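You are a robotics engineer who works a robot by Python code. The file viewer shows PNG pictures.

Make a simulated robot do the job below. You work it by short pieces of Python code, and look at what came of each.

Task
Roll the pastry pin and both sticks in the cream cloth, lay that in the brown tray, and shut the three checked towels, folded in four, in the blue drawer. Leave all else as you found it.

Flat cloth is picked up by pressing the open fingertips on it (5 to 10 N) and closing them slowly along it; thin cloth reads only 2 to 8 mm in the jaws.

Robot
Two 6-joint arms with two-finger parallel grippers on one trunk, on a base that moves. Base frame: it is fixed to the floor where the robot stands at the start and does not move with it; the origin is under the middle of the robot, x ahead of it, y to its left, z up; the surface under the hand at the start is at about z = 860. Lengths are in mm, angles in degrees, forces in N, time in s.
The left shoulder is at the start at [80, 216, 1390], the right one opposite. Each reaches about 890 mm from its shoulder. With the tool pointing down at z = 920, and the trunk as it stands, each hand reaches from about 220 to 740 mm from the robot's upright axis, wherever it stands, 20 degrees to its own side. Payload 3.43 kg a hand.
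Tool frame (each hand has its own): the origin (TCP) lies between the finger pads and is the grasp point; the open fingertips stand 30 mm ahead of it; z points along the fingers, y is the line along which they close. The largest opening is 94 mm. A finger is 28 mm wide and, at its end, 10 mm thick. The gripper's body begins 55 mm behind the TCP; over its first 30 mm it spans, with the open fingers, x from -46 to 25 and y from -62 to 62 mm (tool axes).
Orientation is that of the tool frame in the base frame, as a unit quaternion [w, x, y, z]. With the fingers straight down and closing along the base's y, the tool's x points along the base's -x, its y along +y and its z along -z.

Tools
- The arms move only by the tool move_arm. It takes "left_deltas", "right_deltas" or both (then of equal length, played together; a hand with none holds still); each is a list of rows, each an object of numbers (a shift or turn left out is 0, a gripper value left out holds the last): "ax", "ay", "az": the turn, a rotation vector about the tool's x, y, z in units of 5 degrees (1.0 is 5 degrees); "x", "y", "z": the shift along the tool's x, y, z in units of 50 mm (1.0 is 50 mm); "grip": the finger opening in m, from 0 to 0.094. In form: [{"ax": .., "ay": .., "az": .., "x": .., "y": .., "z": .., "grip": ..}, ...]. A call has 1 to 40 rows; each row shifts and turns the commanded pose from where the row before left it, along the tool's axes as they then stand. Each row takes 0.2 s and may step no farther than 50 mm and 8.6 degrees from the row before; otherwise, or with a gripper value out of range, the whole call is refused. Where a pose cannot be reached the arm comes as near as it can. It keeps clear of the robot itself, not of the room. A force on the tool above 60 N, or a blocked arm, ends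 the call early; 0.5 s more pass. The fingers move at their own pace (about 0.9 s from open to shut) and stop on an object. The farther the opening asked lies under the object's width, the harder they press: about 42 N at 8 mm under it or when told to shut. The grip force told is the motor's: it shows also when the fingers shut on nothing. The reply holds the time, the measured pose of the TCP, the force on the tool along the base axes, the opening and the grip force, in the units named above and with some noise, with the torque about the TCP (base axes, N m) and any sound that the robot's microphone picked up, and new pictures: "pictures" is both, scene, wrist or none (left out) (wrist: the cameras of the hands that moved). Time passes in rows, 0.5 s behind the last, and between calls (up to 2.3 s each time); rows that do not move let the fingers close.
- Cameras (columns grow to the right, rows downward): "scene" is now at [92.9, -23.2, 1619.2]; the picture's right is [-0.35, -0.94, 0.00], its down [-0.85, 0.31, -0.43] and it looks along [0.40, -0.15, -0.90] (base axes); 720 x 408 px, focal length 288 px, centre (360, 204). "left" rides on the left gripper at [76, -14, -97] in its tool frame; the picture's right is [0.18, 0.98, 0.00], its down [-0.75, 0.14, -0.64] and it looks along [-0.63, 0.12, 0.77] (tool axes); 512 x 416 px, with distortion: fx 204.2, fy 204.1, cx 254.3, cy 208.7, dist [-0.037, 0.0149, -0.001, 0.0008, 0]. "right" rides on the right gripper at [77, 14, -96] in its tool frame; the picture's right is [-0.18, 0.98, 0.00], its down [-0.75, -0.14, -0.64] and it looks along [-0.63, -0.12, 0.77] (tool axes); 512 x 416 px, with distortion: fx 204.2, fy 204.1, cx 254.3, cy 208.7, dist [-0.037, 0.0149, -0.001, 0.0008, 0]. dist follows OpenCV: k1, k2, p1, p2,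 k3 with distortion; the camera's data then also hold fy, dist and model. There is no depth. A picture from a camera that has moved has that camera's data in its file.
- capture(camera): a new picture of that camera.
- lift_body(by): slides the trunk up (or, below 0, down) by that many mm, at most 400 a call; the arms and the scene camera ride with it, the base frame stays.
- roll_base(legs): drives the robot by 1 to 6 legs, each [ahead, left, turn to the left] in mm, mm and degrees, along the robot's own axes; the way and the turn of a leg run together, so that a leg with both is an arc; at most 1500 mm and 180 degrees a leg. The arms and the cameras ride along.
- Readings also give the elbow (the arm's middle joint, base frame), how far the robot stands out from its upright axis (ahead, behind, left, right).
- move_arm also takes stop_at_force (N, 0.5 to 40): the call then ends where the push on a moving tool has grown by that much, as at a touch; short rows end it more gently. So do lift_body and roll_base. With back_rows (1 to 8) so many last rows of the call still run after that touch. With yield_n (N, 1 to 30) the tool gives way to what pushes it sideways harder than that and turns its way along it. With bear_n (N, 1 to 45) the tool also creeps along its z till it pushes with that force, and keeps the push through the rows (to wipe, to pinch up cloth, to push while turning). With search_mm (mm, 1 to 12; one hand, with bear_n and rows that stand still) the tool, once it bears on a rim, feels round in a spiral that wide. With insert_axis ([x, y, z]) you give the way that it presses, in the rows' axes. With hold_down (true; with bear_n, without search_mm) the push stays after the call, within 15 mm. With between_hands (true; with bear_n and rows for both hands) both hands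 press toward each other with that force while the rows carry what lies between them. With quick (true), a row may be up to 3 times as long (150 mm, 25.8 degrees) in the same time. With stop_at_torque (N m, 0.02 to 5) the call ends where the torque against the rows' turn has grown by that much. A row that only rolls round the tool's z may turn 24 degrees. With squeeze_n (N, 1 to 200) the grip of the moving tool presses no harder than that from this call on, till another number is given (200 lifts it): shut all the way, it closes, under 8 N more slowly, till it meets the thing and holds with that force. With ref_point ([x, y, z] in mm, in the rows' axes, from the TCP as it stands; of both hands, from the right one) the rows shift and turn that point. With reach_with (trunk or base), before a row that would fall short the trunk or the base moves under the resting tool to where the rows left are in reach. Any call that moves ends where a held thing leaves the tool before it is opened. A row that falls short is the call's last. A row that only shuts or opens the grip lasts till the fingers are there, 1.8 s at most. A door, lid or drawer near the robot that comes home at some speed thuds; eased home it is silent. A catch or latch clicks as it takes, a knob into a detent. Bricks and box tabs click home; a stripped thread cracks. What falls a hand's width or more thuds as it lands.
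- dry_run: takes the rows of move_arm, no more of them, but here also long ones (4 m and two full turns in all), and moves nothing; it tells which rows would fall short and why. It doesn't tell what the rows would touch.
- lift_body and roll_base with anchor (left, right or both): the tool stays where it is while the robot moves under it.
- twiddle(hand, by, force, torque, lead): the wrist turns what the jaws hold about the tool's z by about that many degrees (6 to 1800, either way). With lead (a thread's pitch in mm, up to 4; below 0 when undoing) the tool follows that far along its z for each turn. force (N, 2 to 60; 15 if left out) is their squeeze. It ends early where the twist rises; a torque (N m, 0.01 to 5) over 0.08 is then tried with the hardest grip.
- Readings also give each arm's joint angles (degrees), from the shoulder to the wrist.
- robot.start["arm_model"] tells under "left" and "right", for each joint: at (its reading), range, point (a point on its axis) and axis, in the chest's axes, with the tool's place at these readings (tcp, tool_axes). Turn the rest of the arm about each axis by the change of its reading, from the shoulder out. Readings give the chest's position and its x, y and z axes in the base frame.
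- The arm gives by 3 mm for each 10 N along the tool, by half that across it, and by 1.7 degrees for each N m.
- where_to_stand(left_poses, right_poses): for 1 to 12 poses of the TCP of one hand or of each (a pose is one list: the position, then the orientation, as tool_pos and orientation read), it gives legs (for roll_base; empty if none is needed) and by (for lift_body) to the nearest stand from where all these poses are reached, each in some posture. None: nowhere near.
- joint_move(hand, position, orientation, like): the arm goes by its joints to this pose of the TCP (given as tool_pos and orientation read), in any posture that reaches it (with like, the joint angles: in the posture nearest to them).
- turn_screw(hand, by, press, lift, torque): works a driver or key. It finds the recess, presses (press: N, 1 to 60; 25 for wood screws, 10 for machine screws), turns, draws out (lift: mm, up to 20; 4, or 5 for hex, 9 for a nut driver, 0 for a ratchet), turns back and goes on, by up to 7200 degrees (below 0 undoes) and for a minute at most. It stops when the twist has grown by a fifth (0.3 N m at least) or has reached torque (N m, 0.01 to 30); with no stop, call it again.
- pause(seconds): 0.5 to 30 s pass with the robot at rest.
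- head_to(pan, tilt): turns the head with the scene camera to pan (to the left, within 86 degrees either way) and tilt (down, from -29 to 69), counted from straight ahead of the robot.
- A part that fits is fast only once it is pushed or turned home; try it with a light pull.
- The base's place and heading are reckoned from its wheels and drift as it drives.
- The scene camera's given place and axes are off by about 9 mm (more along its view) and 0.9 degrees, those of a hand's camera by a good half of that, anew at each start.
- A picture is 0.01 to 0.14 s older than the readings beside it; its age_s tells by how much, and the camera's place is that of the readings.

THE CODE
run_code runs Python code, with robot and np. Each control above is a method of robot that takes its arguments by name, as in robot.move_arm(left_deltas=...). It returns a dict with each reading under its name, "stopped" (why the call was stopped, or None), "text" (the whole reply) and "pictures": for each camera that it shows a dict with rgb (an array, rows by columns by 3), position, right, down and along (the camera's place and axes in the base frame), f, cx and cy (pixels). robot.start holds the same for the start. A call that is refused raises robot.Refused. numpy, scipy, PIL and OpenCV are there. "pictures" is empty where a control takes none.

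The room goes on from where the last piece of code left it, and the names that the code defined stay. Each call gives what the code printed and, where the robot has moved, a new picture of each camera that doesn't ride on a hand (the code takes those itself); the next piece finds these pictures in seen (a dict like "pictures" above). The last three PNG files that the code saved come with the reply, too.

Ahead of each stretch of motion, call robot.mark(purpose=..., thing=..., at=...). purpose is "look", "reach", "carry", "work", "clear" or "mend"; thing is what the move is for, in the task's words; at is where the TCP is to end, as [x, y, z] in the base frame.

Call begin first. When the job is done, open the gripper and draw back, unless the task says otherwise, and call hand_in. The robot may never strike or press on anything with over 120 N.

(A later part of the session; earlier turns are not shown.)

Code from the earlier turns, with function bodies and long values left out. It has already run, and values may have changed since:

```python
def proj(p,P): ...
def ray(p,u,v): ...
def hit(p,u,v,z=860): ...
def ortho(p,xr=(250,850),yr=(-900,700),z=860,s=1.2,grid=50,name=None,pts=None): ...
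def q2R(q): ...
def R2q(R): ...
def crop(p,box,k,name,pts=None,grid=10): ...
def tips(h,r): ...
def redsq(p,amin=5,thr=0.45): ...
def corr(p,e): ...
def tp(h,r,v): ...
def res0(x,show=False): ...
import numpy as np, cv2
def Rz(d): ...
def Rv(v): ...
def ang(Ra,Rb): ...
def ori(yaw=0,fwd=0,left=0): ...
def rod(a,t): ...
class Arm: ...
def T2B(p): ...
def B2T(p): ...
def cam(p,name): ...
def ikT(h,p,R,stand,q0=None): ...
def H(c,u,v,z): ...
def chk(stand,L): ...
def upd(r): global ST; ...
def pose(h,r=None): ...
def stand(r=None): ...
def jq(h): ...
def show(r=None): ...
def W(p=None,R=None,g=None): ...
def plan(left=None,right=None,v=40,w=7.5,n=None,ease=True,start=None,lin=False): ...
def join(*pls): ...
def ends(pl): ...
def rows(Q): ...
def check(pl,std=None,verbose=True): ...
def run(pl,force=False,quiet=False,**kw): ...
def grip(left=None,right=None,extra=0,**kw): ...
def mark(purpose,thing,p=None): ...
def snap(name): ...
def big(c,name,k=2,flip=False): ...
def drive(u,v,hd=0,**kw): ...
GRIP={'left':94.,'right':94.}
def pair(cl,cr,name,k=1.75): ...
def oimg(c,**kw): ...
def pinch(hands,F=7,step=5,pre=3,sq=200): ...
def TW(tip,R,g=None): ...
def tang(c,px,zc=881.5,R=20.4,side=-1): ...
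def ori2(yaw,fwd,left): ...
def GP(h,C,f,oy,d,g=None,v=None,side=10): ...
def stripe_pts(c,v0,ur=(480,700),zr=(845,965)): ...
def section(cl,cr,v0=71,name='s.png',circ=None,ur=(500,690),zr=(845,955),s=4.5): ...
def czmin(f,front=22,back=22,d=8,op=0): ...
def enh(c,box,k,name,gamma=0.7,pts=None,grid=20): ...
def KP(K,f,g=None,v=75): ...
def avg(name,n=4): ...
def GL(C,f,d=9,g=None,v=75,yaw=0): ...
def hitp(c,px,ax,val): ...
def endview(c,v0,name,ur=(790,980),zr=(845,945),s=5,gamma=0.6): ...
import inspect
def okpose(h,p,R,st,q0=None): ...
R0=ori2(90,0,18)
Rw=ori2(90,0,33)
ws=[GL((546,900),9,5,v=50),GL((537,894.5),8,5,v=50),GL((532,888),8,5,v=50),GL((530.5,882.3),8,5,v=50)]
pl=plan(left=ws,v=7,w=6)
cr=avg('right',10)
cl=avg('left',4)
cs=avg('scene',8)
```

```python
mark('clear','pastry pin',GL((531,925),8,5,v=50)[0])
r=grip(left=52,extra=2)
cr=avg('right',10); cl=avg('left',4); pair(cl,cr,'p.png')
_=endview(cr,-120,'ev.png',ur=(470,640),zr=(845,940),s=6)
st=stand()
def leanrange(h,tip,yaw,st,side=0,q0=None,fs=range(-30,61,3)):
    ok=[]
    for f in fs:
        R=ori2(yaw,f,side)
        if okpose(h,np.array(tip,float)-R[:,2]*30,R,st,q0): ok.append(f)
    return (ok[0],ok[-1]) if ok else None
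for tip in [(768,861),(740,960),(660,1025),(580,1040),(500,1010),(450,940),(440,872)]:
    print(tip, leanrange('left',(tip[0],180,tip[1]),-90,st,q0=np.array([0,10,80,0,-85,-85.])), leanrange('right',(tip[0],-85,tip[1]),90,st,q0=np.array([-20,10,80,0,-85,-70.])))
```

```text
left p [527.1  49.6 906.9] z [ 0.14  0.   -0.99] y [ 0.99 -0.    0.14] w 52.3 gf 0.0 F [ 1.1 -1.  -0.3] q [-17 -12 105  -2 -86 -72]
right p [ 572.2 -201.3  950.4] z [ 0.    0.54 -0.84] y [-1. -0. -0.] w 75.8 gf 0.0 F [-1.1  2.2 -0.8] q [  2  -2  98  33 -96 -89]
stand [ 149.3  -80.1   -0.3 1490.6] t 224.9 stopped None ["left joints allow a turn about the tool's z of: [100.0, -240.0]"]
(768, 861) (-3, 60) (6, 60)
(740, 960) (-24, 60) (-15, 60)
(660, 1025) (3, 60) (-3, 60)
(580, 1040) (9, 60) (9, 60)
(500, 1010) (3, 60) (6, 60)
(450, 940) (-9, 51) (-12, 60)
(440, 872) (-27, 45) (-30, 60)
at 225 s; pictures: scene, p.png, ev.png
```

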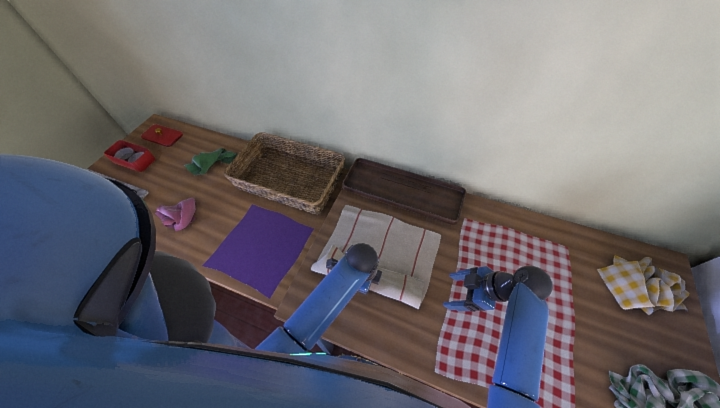

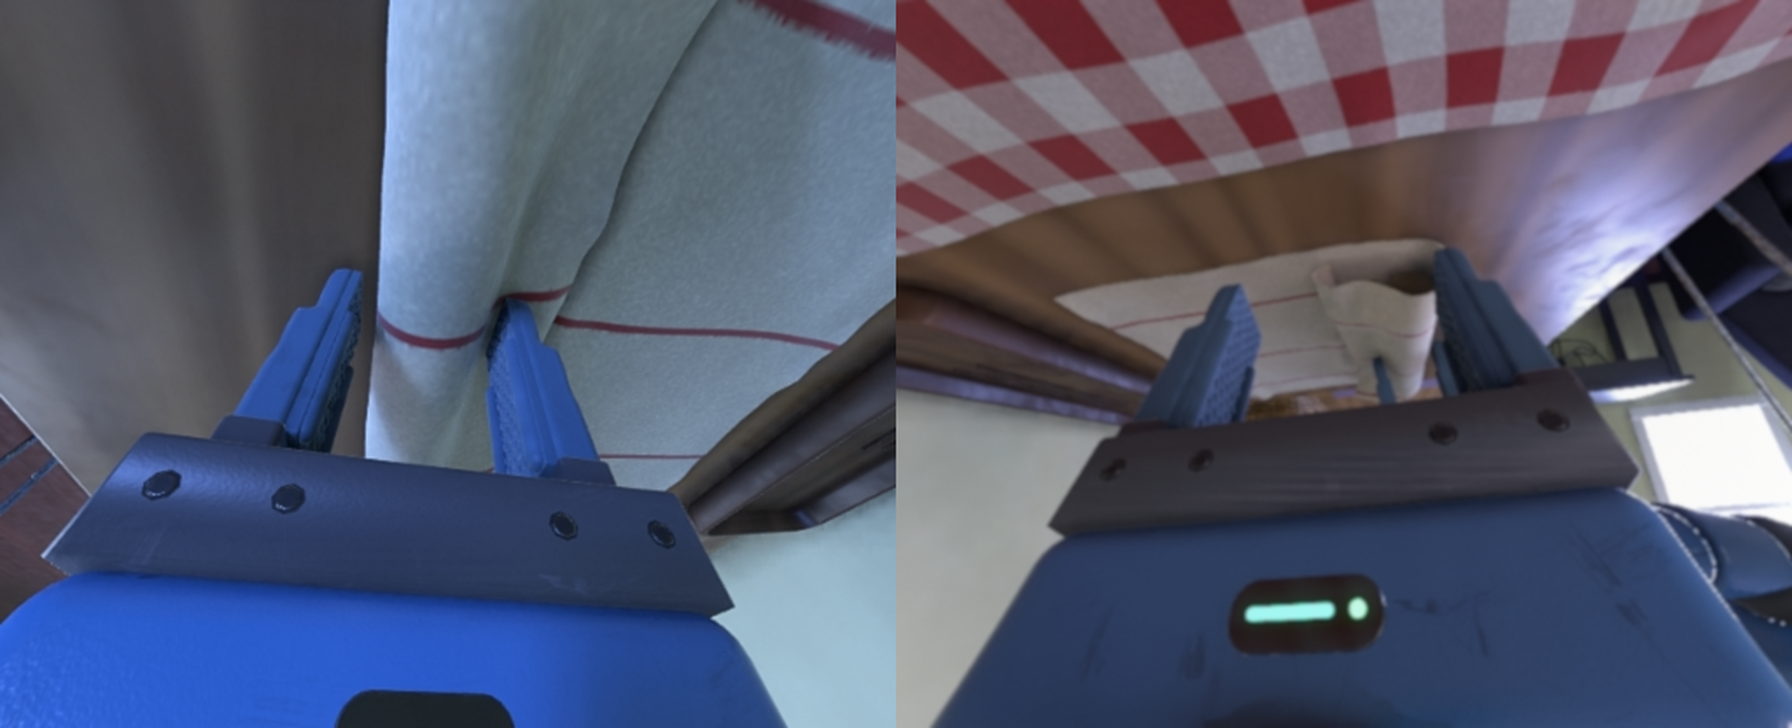

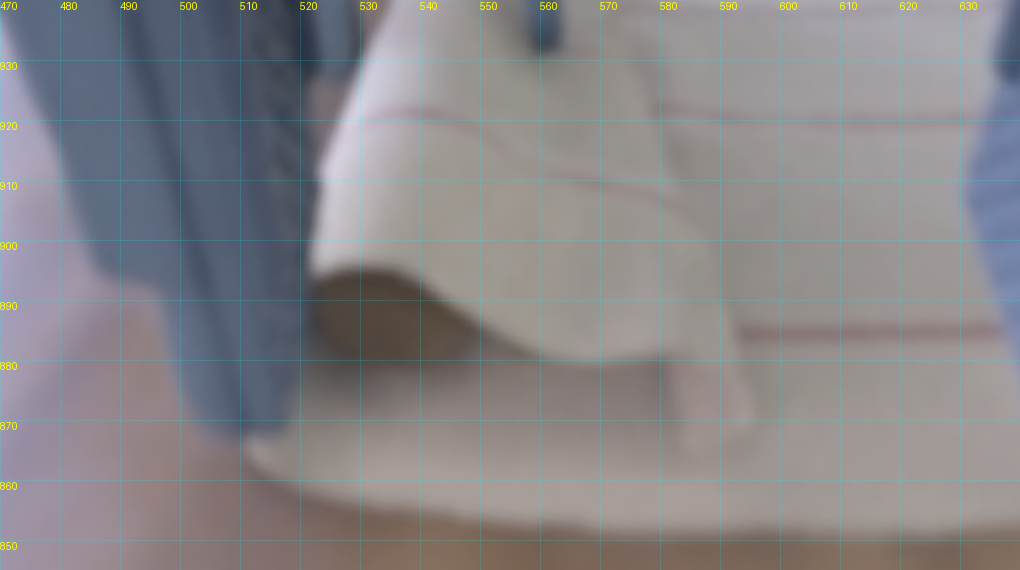

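```python
RL=ori(-90,0); RR=ori(90,0)
wl=[GL((532,905),8,5,g=54,v=50),TW((570,70,935),ori(-90,6),50),TW((754,180,910),RL,36)]
wr=[TW((650,-150,930),ori2(90,0,20),55),TW((754,-85,910),RR,36)]
mark('reach','cream cloth',np.array([754,180,892]))
pl=plan(left=wl,right=wr,v=30); r=run(pl)
upd(robot.lift_body(by=-33)); show()
cr=avg('right',6); cl=avg('left',6); pair(cl,cr,'p.png')
cs=avg('scene',6)
_=ortho(cs,(450,850),(-200,280),z=863,s=2.2,grid=25,name='o.png')
```

```text
 check left rows 12 err 0.0@11 min [-17. -12.  59.  -3. -99. -95.] max [  5.  29. 111.   0. -86. -72.] dq 9 elbow zmin 1127 lowest 872.2
 check right rows 12 err 0.1@11 min [-22.  -2.  40.   0. -96. -89.] max [  2.  40.  98.  33. -80. -68.] dq 9 elbow zmin 1127 lowest 910.0
left p [753.4 180.9 940.5] z [-0. -0. -1.] y [ 1.    0.01 -0.  ] w 36.5 gf 0.1 F [-1.3 -1.   0.1] q [  5  29  59   0 -88 -95]
right p [754.1 -85.3 941. ] z [ 0. -0. -1.] y [-1.  0. -0.] w 36.0 gf 0.1 F [ 0.5 -0.4 -1.1] q [-22  40  41   0 -80 -68]
stand [ 149.   -80.4   -0.4 1490.6] t 227.9 stopped None ["left joints allow a turn about the tool's z of: [70.0, -260.0]", "right joints allow a turn about the tool's z of: [240.0, -100.0]"]
left p [752.8 181.2 907.7] z [-0. -0. -1.] y [ 1.    0.01 -0.  ] w 36.5 gf 0.1 F [-0.6 -0.1  2.1] q [  5  29  60   0 -88 -95]
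right p [753.2 -84.9 907.7] z [ 0. -0. -1.] y [-1. -0. -0.] w 36.0 gf 0.1 F [ 1.8  1.1 -1.6] q [-22  39  41   0 -80 -68]
stand [ 149.   -79.9   -0.3 1457.5] t 229.0 stopped None []
at 229 s; pictures: scene, p.png, o.png
```

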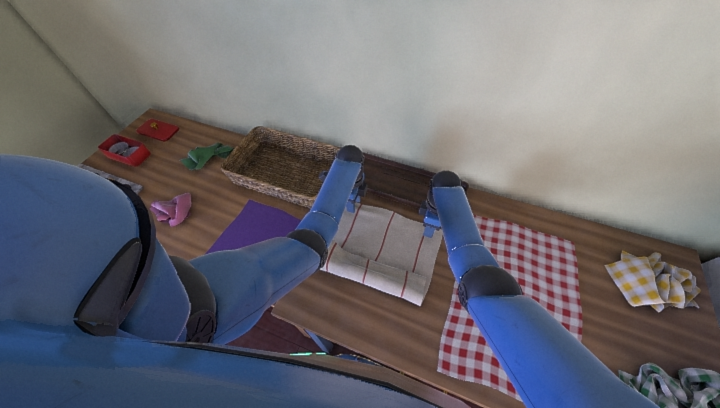

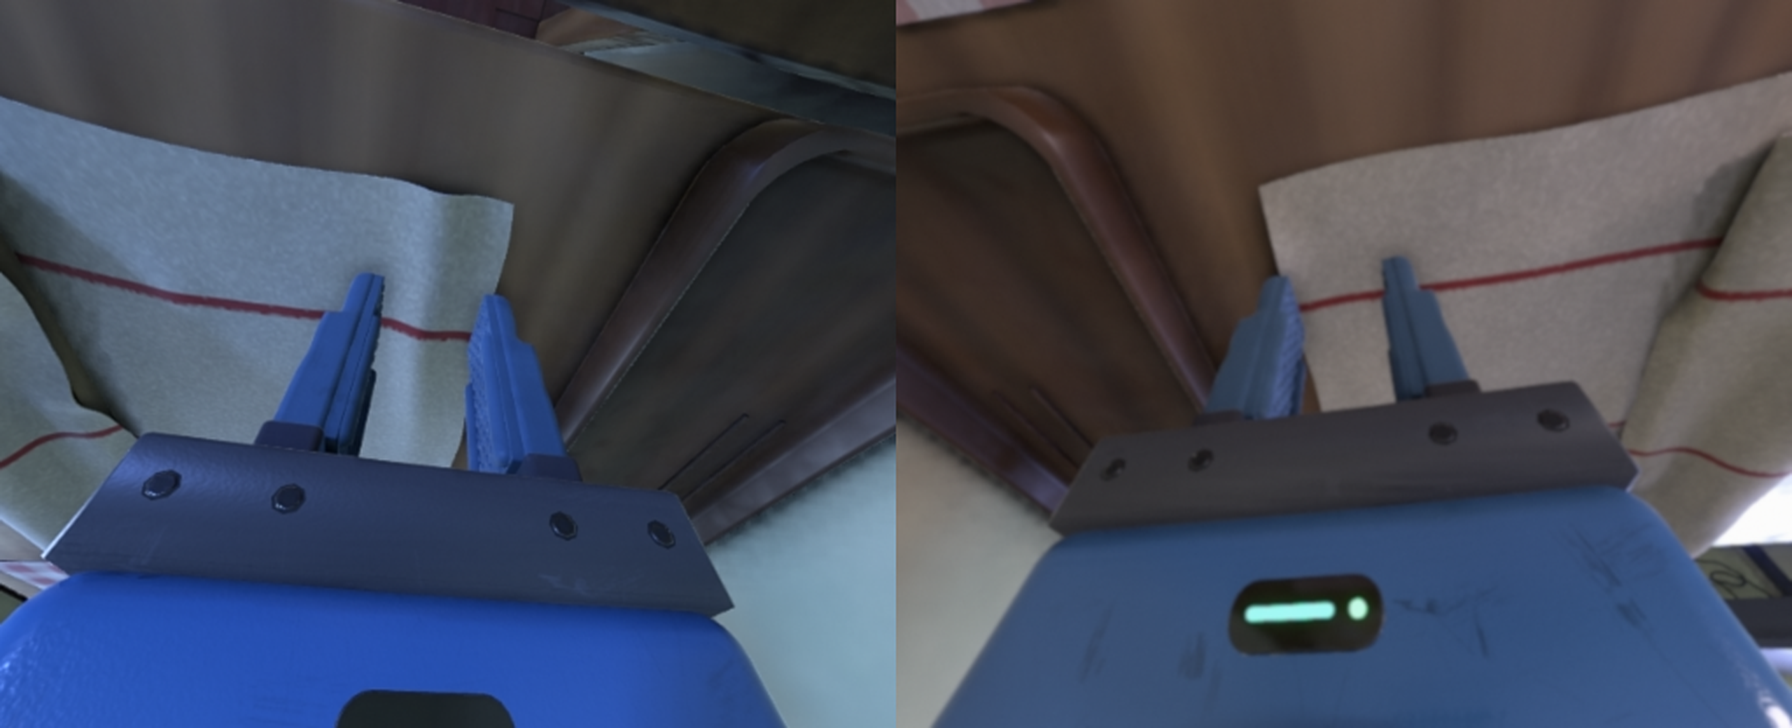

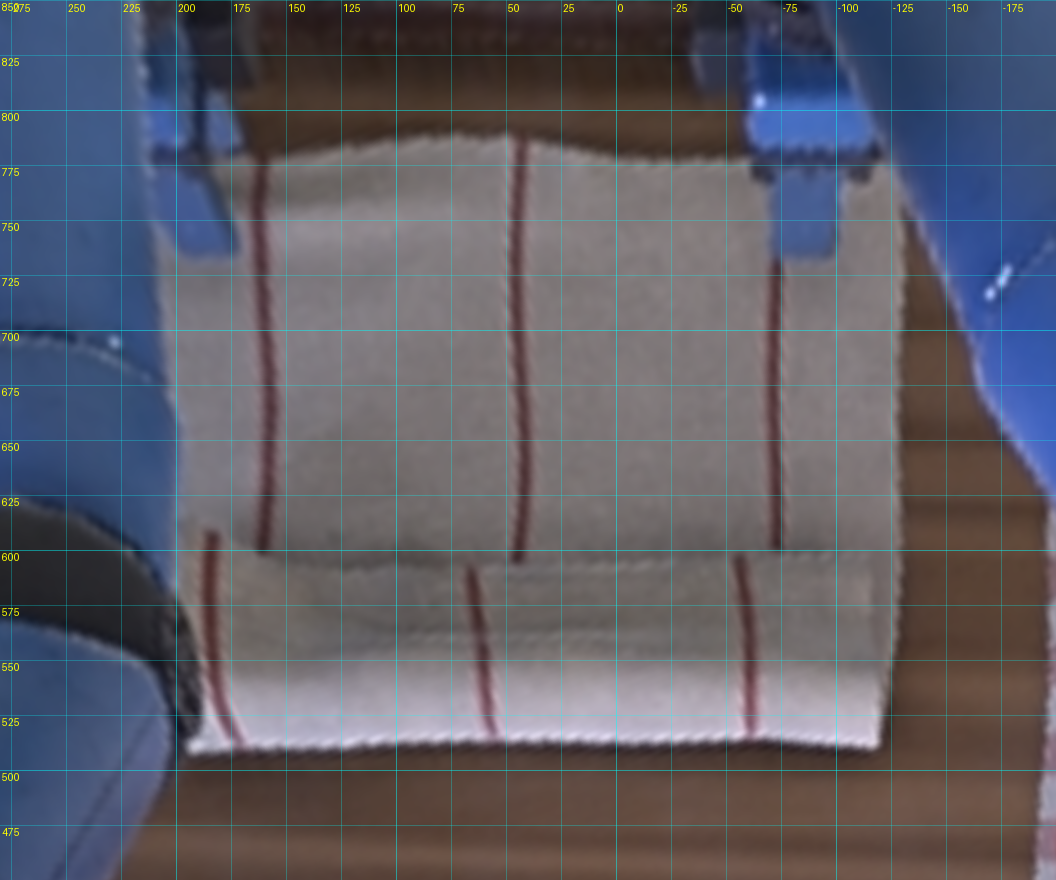

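```python
eL=hit(cl,277,165,862); eR=hit(cr,222,150,862); print(eL,eR, hit(cl,293,117,862), hit(cr,208,107,862))
def pinch2(sh,F=7,step=4,pre=3,sq=200):
    """sh: hand -> T-frame vector by which the TCP shifts during closing"""
    a={}
    n=max(int(np.ceil((GRIP[h]-12)/step)) for h in sh)
    for h,s in sh.items():
        R=pose(h)[1]; d=R.T@np.array(s,float); g0=GRIP[h]
        gs=np.linspace(g0,12,n+1); rws=[{'x':0.0}]*pre
        for i in range(n):
            k=(gs[i]-gs[i+1])/(g0-2)
            rws.append({'grip':float(gs[i+1])/1000,'x':float(d[0]*k/50),'y':float(d[1]*k/50)})
        k=10/(g0-2)
        rws+=[{'grip':0.0,'x':float(d[0]*k/50),'y':float(d[1]*k/50)},{'x':0.0},{'x':0.0}]
        a[h+'_deltas']=rws; GRIP[h]=0
    r=upd(robot.move_arm(**a,bear_n=F,squeeze_n=sq)); show(); return r
uL=min(eL[0],781)-30; uR=min(eR[0],781)-30
pl=plan(left=[W((uL,180,892.5),RL,36)],right=[W((uR,-85,892.5),RR,36)],v=10); r=run(pl,quiet=True)
mark('work','cream cloth',np.array([uL-17,180,891]))
r=pinch2({'left':(-17,0,0),'right':(-17,0,0)})
cr=avg('right',6); cl=avg('left',6); pair(cl,cr,'p.png')
```

```text
[775.04443912 188.0876231  862.        ] [774.82175191 -97.9322907  862.        ] [775.96642725 222.65292903 862.        ] [ 775.66352346 -128.78868395  862.        ]
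left p [730.3 179.6 891. ] z [ 0.01  0.01 -1.  ] y [ 1.   -0.    0.01] w 2.2 gf 5.2 F [ 2.7 -2.1  6.5] q [  5  25  63   0 -88 -95]
right p [730.3 -84.3 891.1] z [ 0.01  0.   -1.  ] y [-1.   -0.   -0.01] w 1.7 gf 42.3 F [3.9 1.7 7.4] q [-23  35  47   0 -81 -67]
stand [ 147.6  -80.4   -0.3 1457.6] t 232.6 stopped None ["left joints allow a turn about the tool's z of: [70.0, -260.0]", "right joints allow a turn about the tool's z of: [240.0, -100.0]"]
at 233 s; pictures: scene, p.png
```

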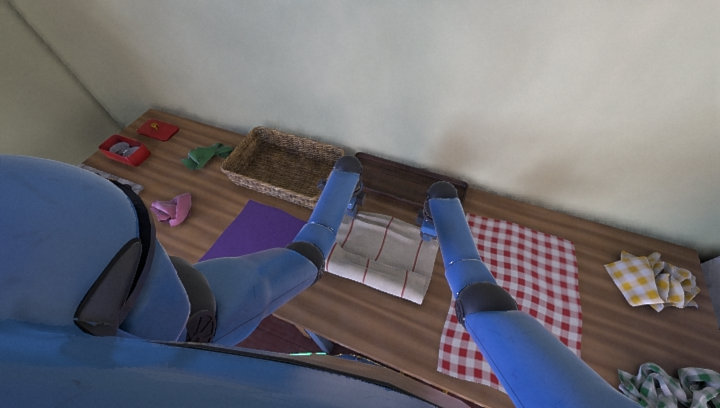

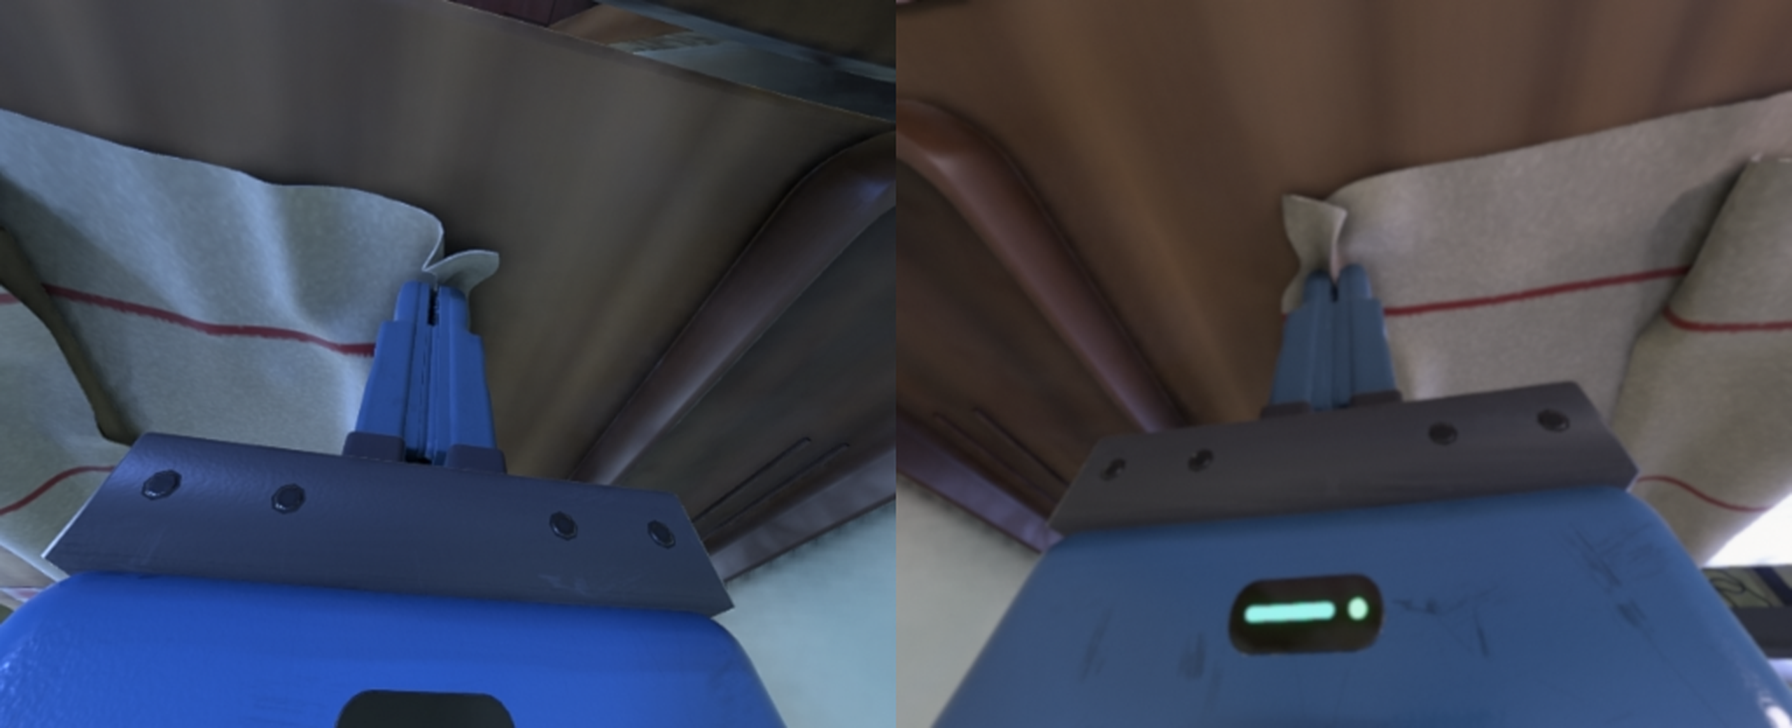

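```python
path=[((724,885),2),((706,922),7),((675,958),13),((630,988),19),((581,999),22),((532,988),24),((496,960),25),((481,928),25),((478,897),25)]
wl=[TW((u,179,z),ori(-90,f),0) for (u,z),f in path]; wr=[TW((u,-84,z),ori(90,f),0) for (u,z),f in path]
mark('work','cream cloth',wl[-1][0])
pl=plan(left=wl,right=wr,v=20,w=6); r=run(pl)
cr=avg('right',6); cl=avg('left',6); pair(cl,cr,'p.png')
cs=avg('scene',6)
_=ortho(cs,(400,700),(-200,280),z=875,s=2.2,grid=25,name='o.png')
```

```text
check left rows 21 err 0.1@21 min [   5.  -32.   63.   -0.  -99. -108.] max [ 17.  25. 135.   7. -69. -95.] dq 7 elbow zmin 1094 lowest 860.9
 check right rows 21 err 0.1@21 min [ -55.  -15.   46.  -20. -101.  -67.] max [-23.  35. 123.  -0. -81. -36.] dq 9 elbow zmin 1094 lowest 861.0
left p [471.9 180.7 967. ] z [ 0.42 -0.   -0.91] y [ 0.91 -0.    0.42] w 1.9 gf 3.2 F [ 2.9 -0.8  2.1] q [  17  -31  132    7  -77 -107]
right p [466.2 -83.5 947. ] z [ 0.41 -0.   -0.91] y [-0.91  0.01 -0.41] w 1.7 gf 42.2 F [ 0.7 -0.5 -1.4] q [-54 -14 118 -19 -88 -38]
stand [ 149.4  -80.1   -0.4 1457.6] t 236.9 stopped None ["left hand out of reach, approached as far as the arm can: row 19 (row 19: the arm would meet the robot's body; short by 18.0 mm and 0.0 degrees)", "left joints allow a turn about the tool's z of: [60.0, -270.0]", "right joints allow a turn about the tool's z of: [210.0, -130.0]"]
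at 237 s; pictures: scene, p.png, o.png
```

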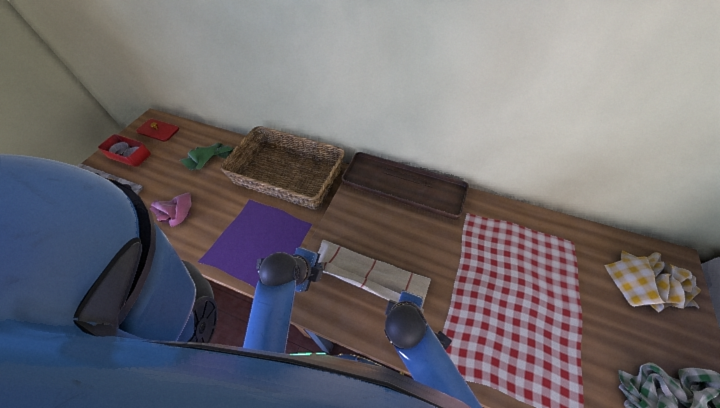

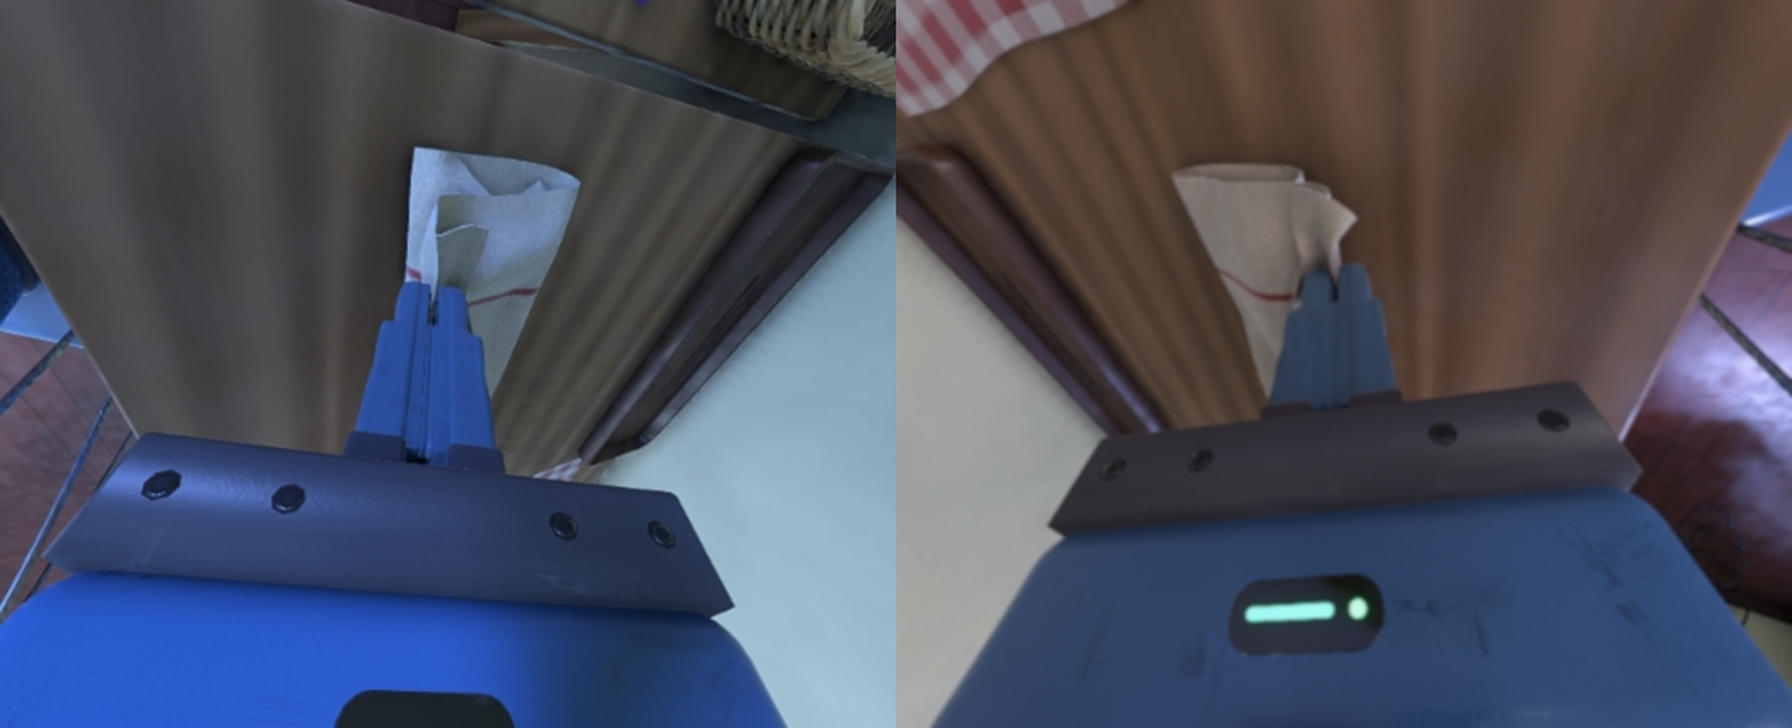

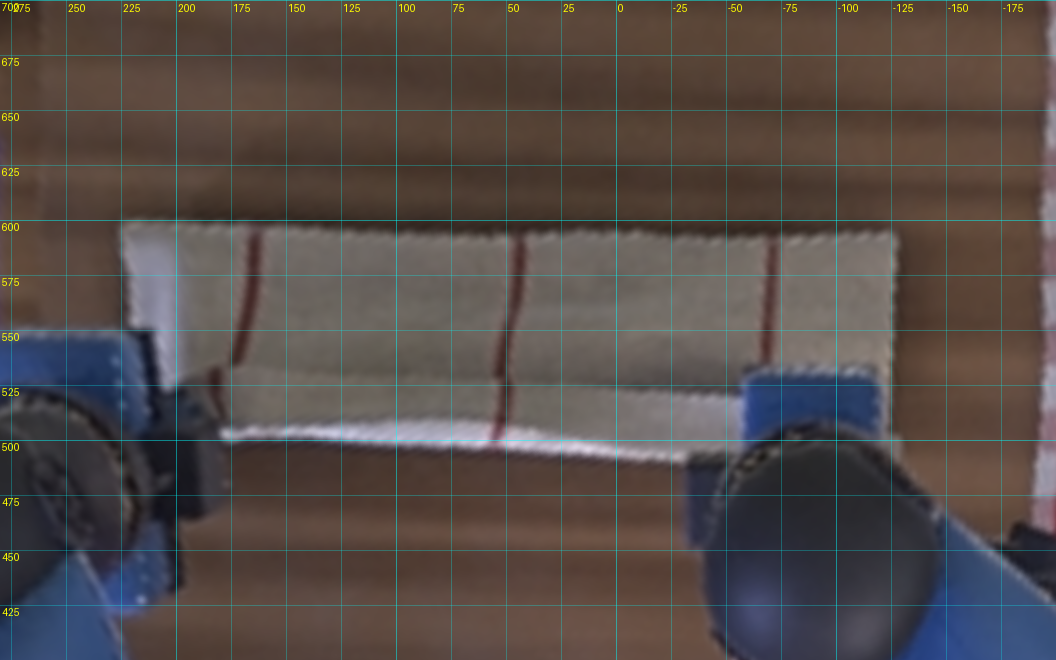

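```python
wl=[TW((478,179,915),ori(-90,12),0),TW((471,179,886),ori(-90,4),0)]
wr=[TW((475,-84,906),ori(90,14),0),TW((471,-84,886),ori(90,4),0)]
pl=plan(left=wl,right=wr,v=14,w=6)
print(type(pl), pl.keys() if isinstance(pl,dict) else None)
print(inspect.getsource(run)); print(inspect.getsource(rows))
```

```text
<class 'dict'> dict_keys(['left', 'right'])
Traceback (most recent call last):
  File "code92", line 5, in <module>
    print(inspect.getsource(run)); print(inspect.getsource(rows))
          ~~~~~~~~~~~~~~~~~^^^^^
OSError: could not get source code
at 237 s; pictures: none, as the robot has not moved
```

```python
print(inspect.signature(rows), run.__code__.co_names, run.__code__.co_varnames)
print(len(pl['left']), pl['left'][0], pl['left'][-1])
```

```text
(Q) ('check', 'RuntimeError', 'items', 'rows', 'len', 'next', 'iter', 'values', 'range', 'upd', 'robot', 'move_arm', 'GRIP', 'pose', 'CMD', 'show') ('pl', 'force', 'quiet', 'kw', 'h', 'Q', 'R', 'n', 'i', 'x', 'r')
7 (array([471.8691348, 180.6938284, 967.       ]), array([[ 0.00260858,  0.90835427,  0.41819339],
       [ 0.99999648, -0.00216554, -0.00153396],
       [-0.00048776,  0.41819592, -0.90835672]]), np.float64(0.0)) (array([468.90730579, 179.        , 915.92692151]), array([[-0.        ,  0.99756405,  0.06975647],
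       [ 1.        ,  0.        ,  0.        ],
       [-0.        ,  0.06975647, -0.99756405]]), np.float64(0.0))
at 237 s; pictures: none, as the robot has not moved
```

```python
def dry(pl):
    a={h+'_deltas':rows(Q)[:40] for h,Q in pl.items()}
    d=robot.dry_run(**a); print('DRY:',d['text'][:600]); return d
d=dry(pl)
print(d.keys())
```

```text
DRY: every row is in reach
dict_keys(['stopped', 'text', 'every row is in reach', 'pictures'])
at 237 s; pictures: scene
```

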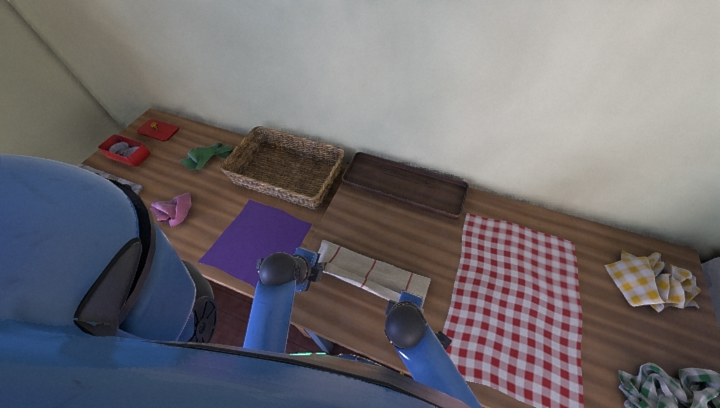

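```python
_run0=run
def run(pl,force=False,quiet=False,**kw):
    if not force:
        d=robot.dry_run(**{h+'_deltas':rows(Q)[:40] for h,Q in pl.items()})
        if 'every row is in reach' not in d['text']:
            raise RuntimeError('dry: '+d['text'][:700])
    return _run0(pl,force=force,quiet=quiet,**kw)
mark('work','cream cloth',wl[-1][0])
r=run(pl)
cr=avg('right',6); cl=avg('left',6); pair(cl,cr,'p.png')
cs=avg('scene',6)
_=ortho(cs,(400,700),(-200,280),z=875,s=2.2,grid=25,name='o.png')
```

```text
check left rows 6 err 0.1@6 min [  11.  -31.  120.    1.  -95. -107.] max [  17.  -20.  132.    7.  -77. -101.] dq 5 elbow zmin 1105 lowest 885.3
 check right rows 6 err 0.2@6 min [-54. -15. 109. -20. -99. -47.] max [-43.  -7. 118.  -3. -88. -38.] dq 4 elbow zmin 1094 lowest 885.3
left p [468.5 179.  916. ] z [ 0.07 -0.   -1.  ] y [ 1.   -0.    0.07] w 1.9 gf 3.3 F [-0.2 -1.2  2.5] q [  12  -20  120    1  -96 -101]
right p [468.9 -83.3 916.2] z [ 0.07 -0.01 -1.  ] y [-1.   -0.   -0.07] w 1.7 gf 41.8 F [ 1.2  1.8 -0.7] q [-44  -7 109  -3 -99 -47]
stand [ 149.1  -79.9   -0.4 1457.5] t 238.6 stopped None ["left joints allow a turn about the tool's z of: [70.0, -270.0]", "right joints allow a turn about the tool's z of: [220.0, -120.0]"]
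at 239 s; pictures: scene, p.png, o.png
```

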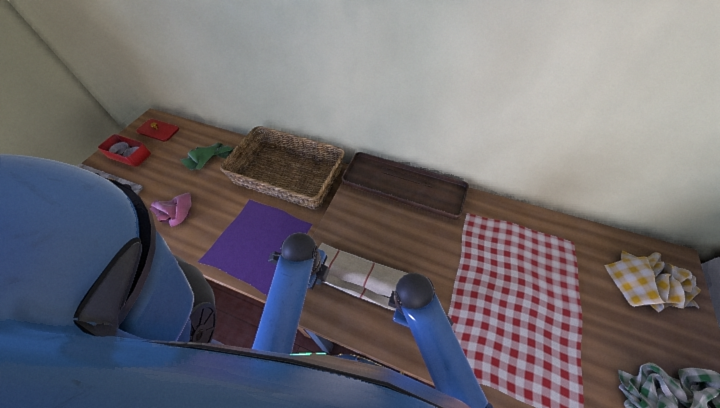

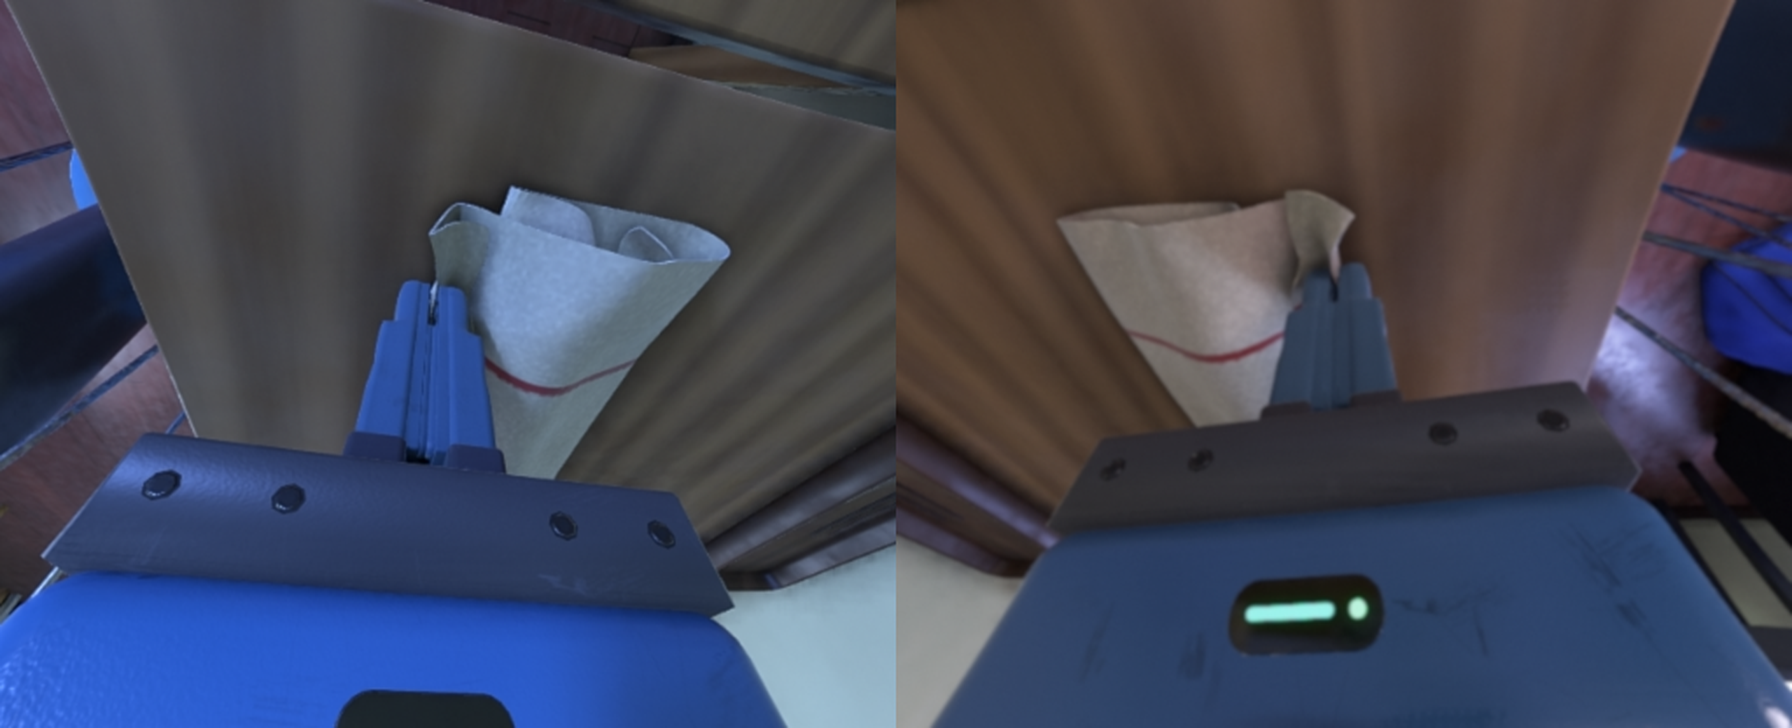

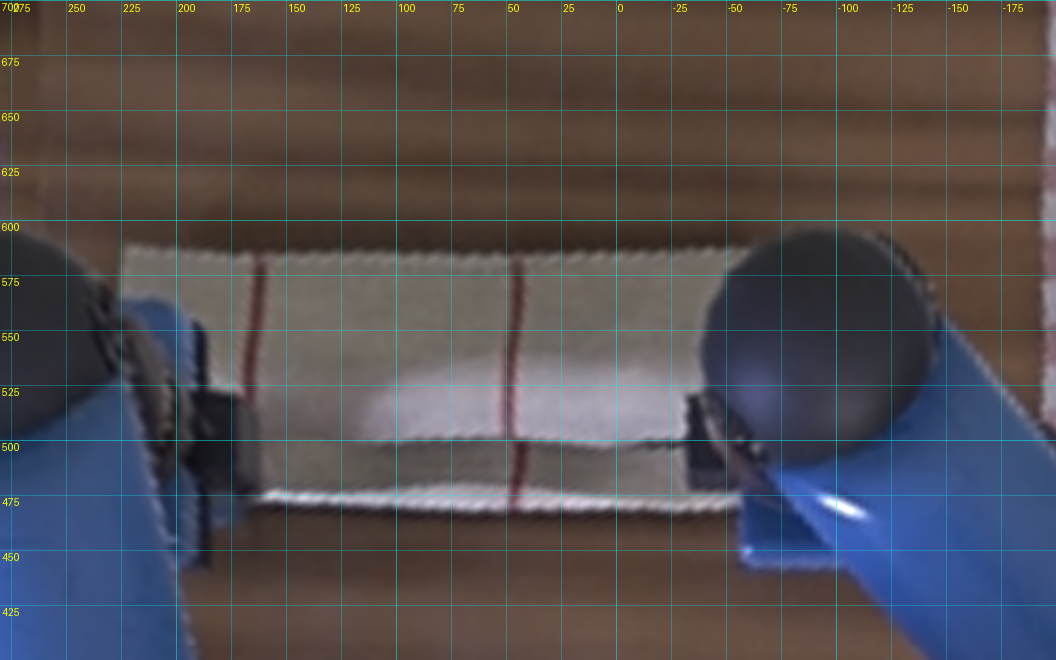

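```python
R4L=ori(-90,2); R4R=ori(90,2)
wl=[TW((473,179,874),R4L,0)]; wr=[TW((473,-84,874),R4R,0)]
pl=plan(left=wl,right=wr,v=12); r=run(pl,quiet=True)
mark('clear','cream cloth',np.array([430,179,925]))
wl=[TW((464,179,875),R4L,20),TW((454,179,877),R4L,40),TW((436,179,884),R4L,40),TW((428,175,915),R4L,40)]
wr=[TW((464,-84,875),R4R,20),TW((454,-84,877),R4R,40),TW((436,-84,884),R4R,40),TW((428,-88,915),R4R,40)]
pl=plan(left=wl,right=wr,v=10); r=run(pl)
cr=avg('right',6); cl=avg('left',6); pair(cl,cr,'p.png')
cs=avg('scene',6)
_=ortho(cs,(400,700),(-200,280),z=875,s=2.2,grid=25,name='o.png')
```

```text
check left rows 9 err 0.2@4 min [  11.  -26.  116.    0. -101. -103.] max [  13.  -19.  129.    0.  -96. -101.] dq 2 elbow zmin 1102 lowest 873.8
 check right rows 9 err 0.2@3 min [ -48.  -11.  105.   -2. -105.  -48.] max [-42.  -6. 117.  -1. -98. -43.] dq 2 elbow zmin 1093 lowest 873.1
left p [426.5 174.3 944.6] z [ 0.04 -0.   -1.  ] y [ 1.   -0.    0.04] w 40.6 gf 0.0 F [-0.6  0.1 -0.9] q [  12  -26  129    0 -101 -102]
right p [427.2 -88.2 945. ] z [ 0.03  0.01 -1.  ] y [-1.    0.   -0.03] w 39.6 gf 0.0 F [ 1.   1.6 -2.6] q [ -47  -11  118   -1 -105  -43]
stand [ 149.3  -80.    -0.3 1457.5] t 242.3 stopped None ["left joints allow a turn about the tool's z of: [70.0, -270.0]", "right joints allow a turn about the tool's z of: [210.0, -120.0]"]
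at 242 s; pictures: scene, p.png, o.png
```

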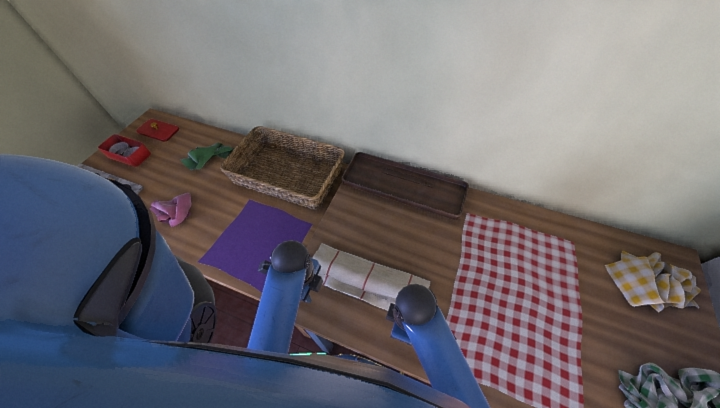

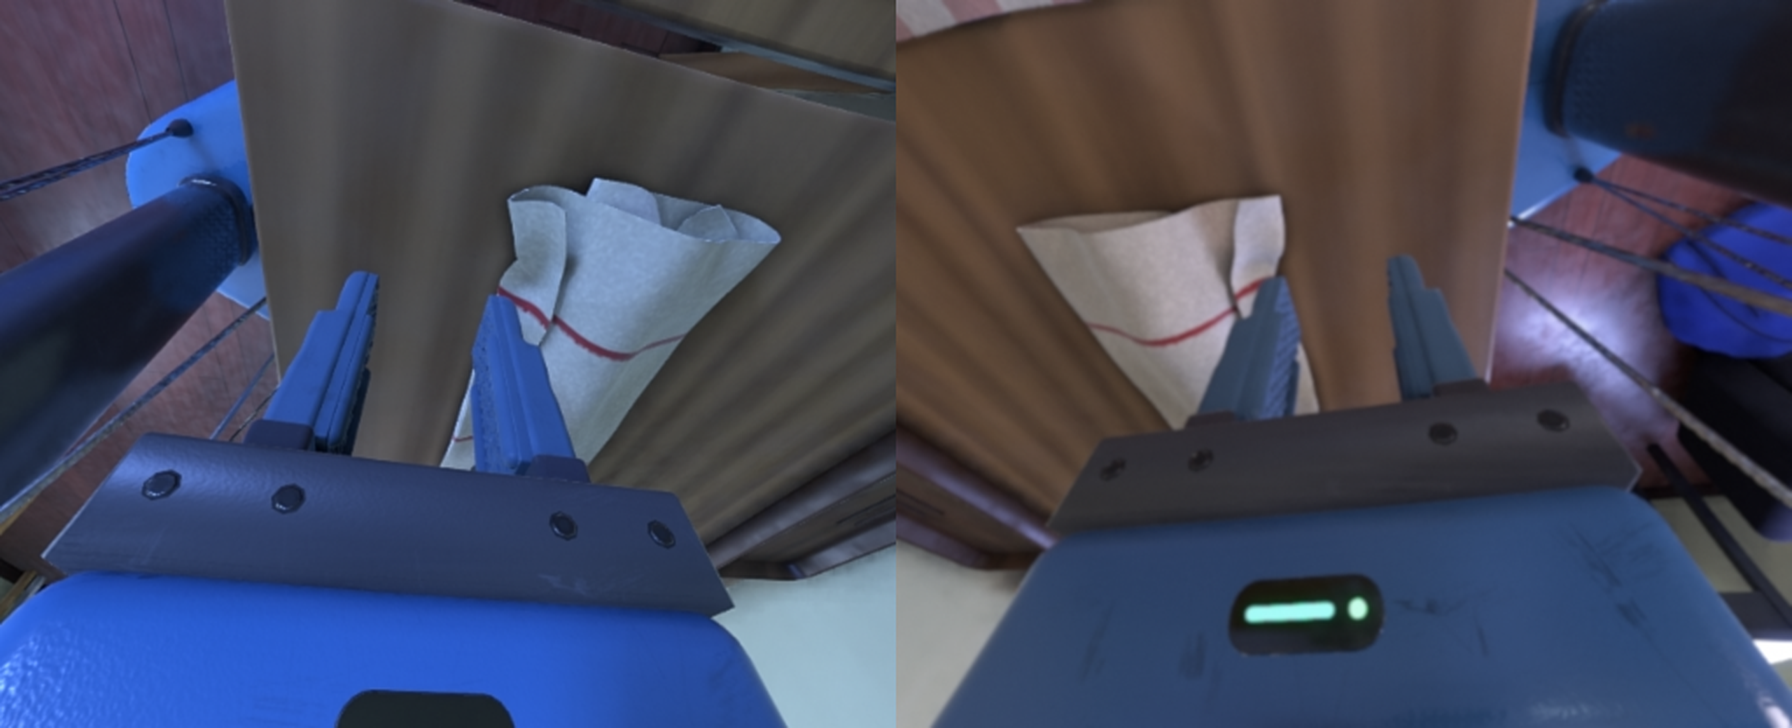

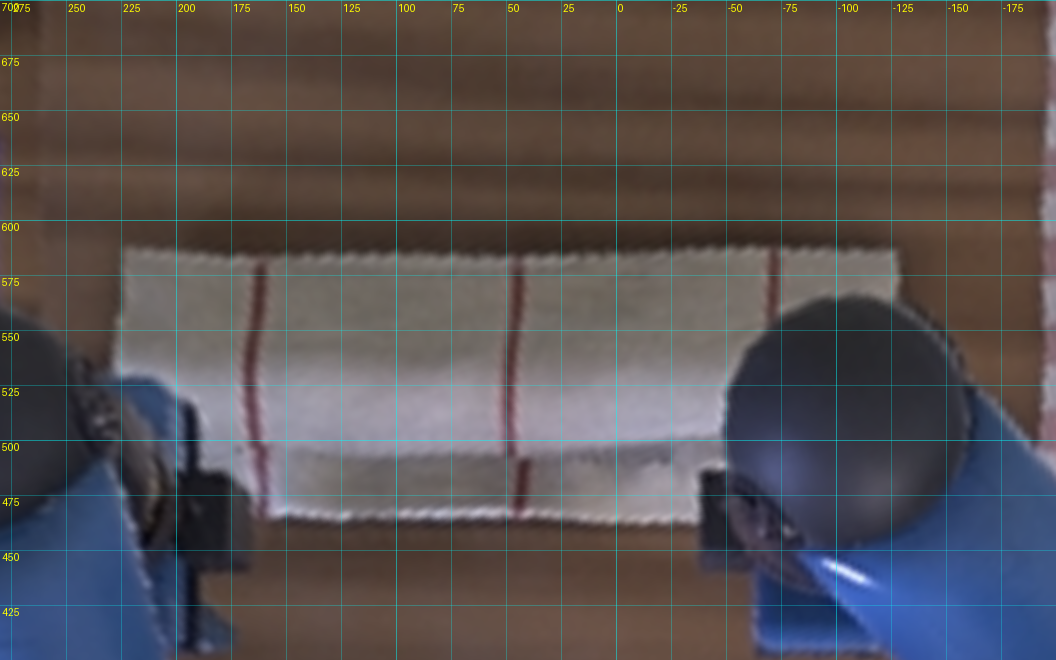

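```python
wl=[TW((470,120,935),ori(-90,8),50),GL((531,925),16,6,g=54,v=51)]
wr=[TW((470,-150,925),ori2(90,0,18),60),TW((545,-190,922),Rw,76)]
mark('reach','cream cloth roll',GL((530,882.5),16,6,v=51)[0])
pl=plan(left=wl,right=wr,v=28); r=run(pl)
cr=avg('right',10); cl=avg('left',6); pair(cl,cr,'p.png')
_=endview(cr,-124,'ev.png',ur=(450,620),zr=(845,940),s=6)
_=endview(cr,-88,'ev2.png',ur=(450,620),zr=(845,940),s=6)
```

```text
check left rows 8 err 0.0@6 min [ -19.  -26.  121.   -5. -101. -102.] max [ 12. -16. 131.   1. -90. -71.] dq 5 elbow zmin 1099 lowest 909.0
 check right rows 8 err 0.1@3 min [ -47.  -16.  107.   -1. -105.  -87.] max [   4.   -6.  122.   34. -100.  -43.] dq 10 elbow zmin 1093 lowest 914.0
left p [525.1  51.5 947.4] z [ 0.27  0.01 -0.96] y [0.96 0.   0.27] w 53.5 gf 0.1 F [ 0.8  1.1 -0.4] q [-19 -16 121  -6 -90 -71]
right p [ 545.2 -206.8  947.8] z [ 0.    0.55 -0.84] y [-1.  0. -0.] w 76.8 gf 0.0 F [ 0.7 -0.1 -0.2] q [   4   -6  107   34 -102  -87]
stand [ 149.   -79.9   -0.4 1457.5] t 244.7 stopped None ["left joints allow a turn about the tool's z of: [100.0, -240.0]", "right joints allow a turn about the tool's z of: [260.0, -80.0]"]
at 245 s; pictures: scene, p.png, ev.png, ev2.png
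```

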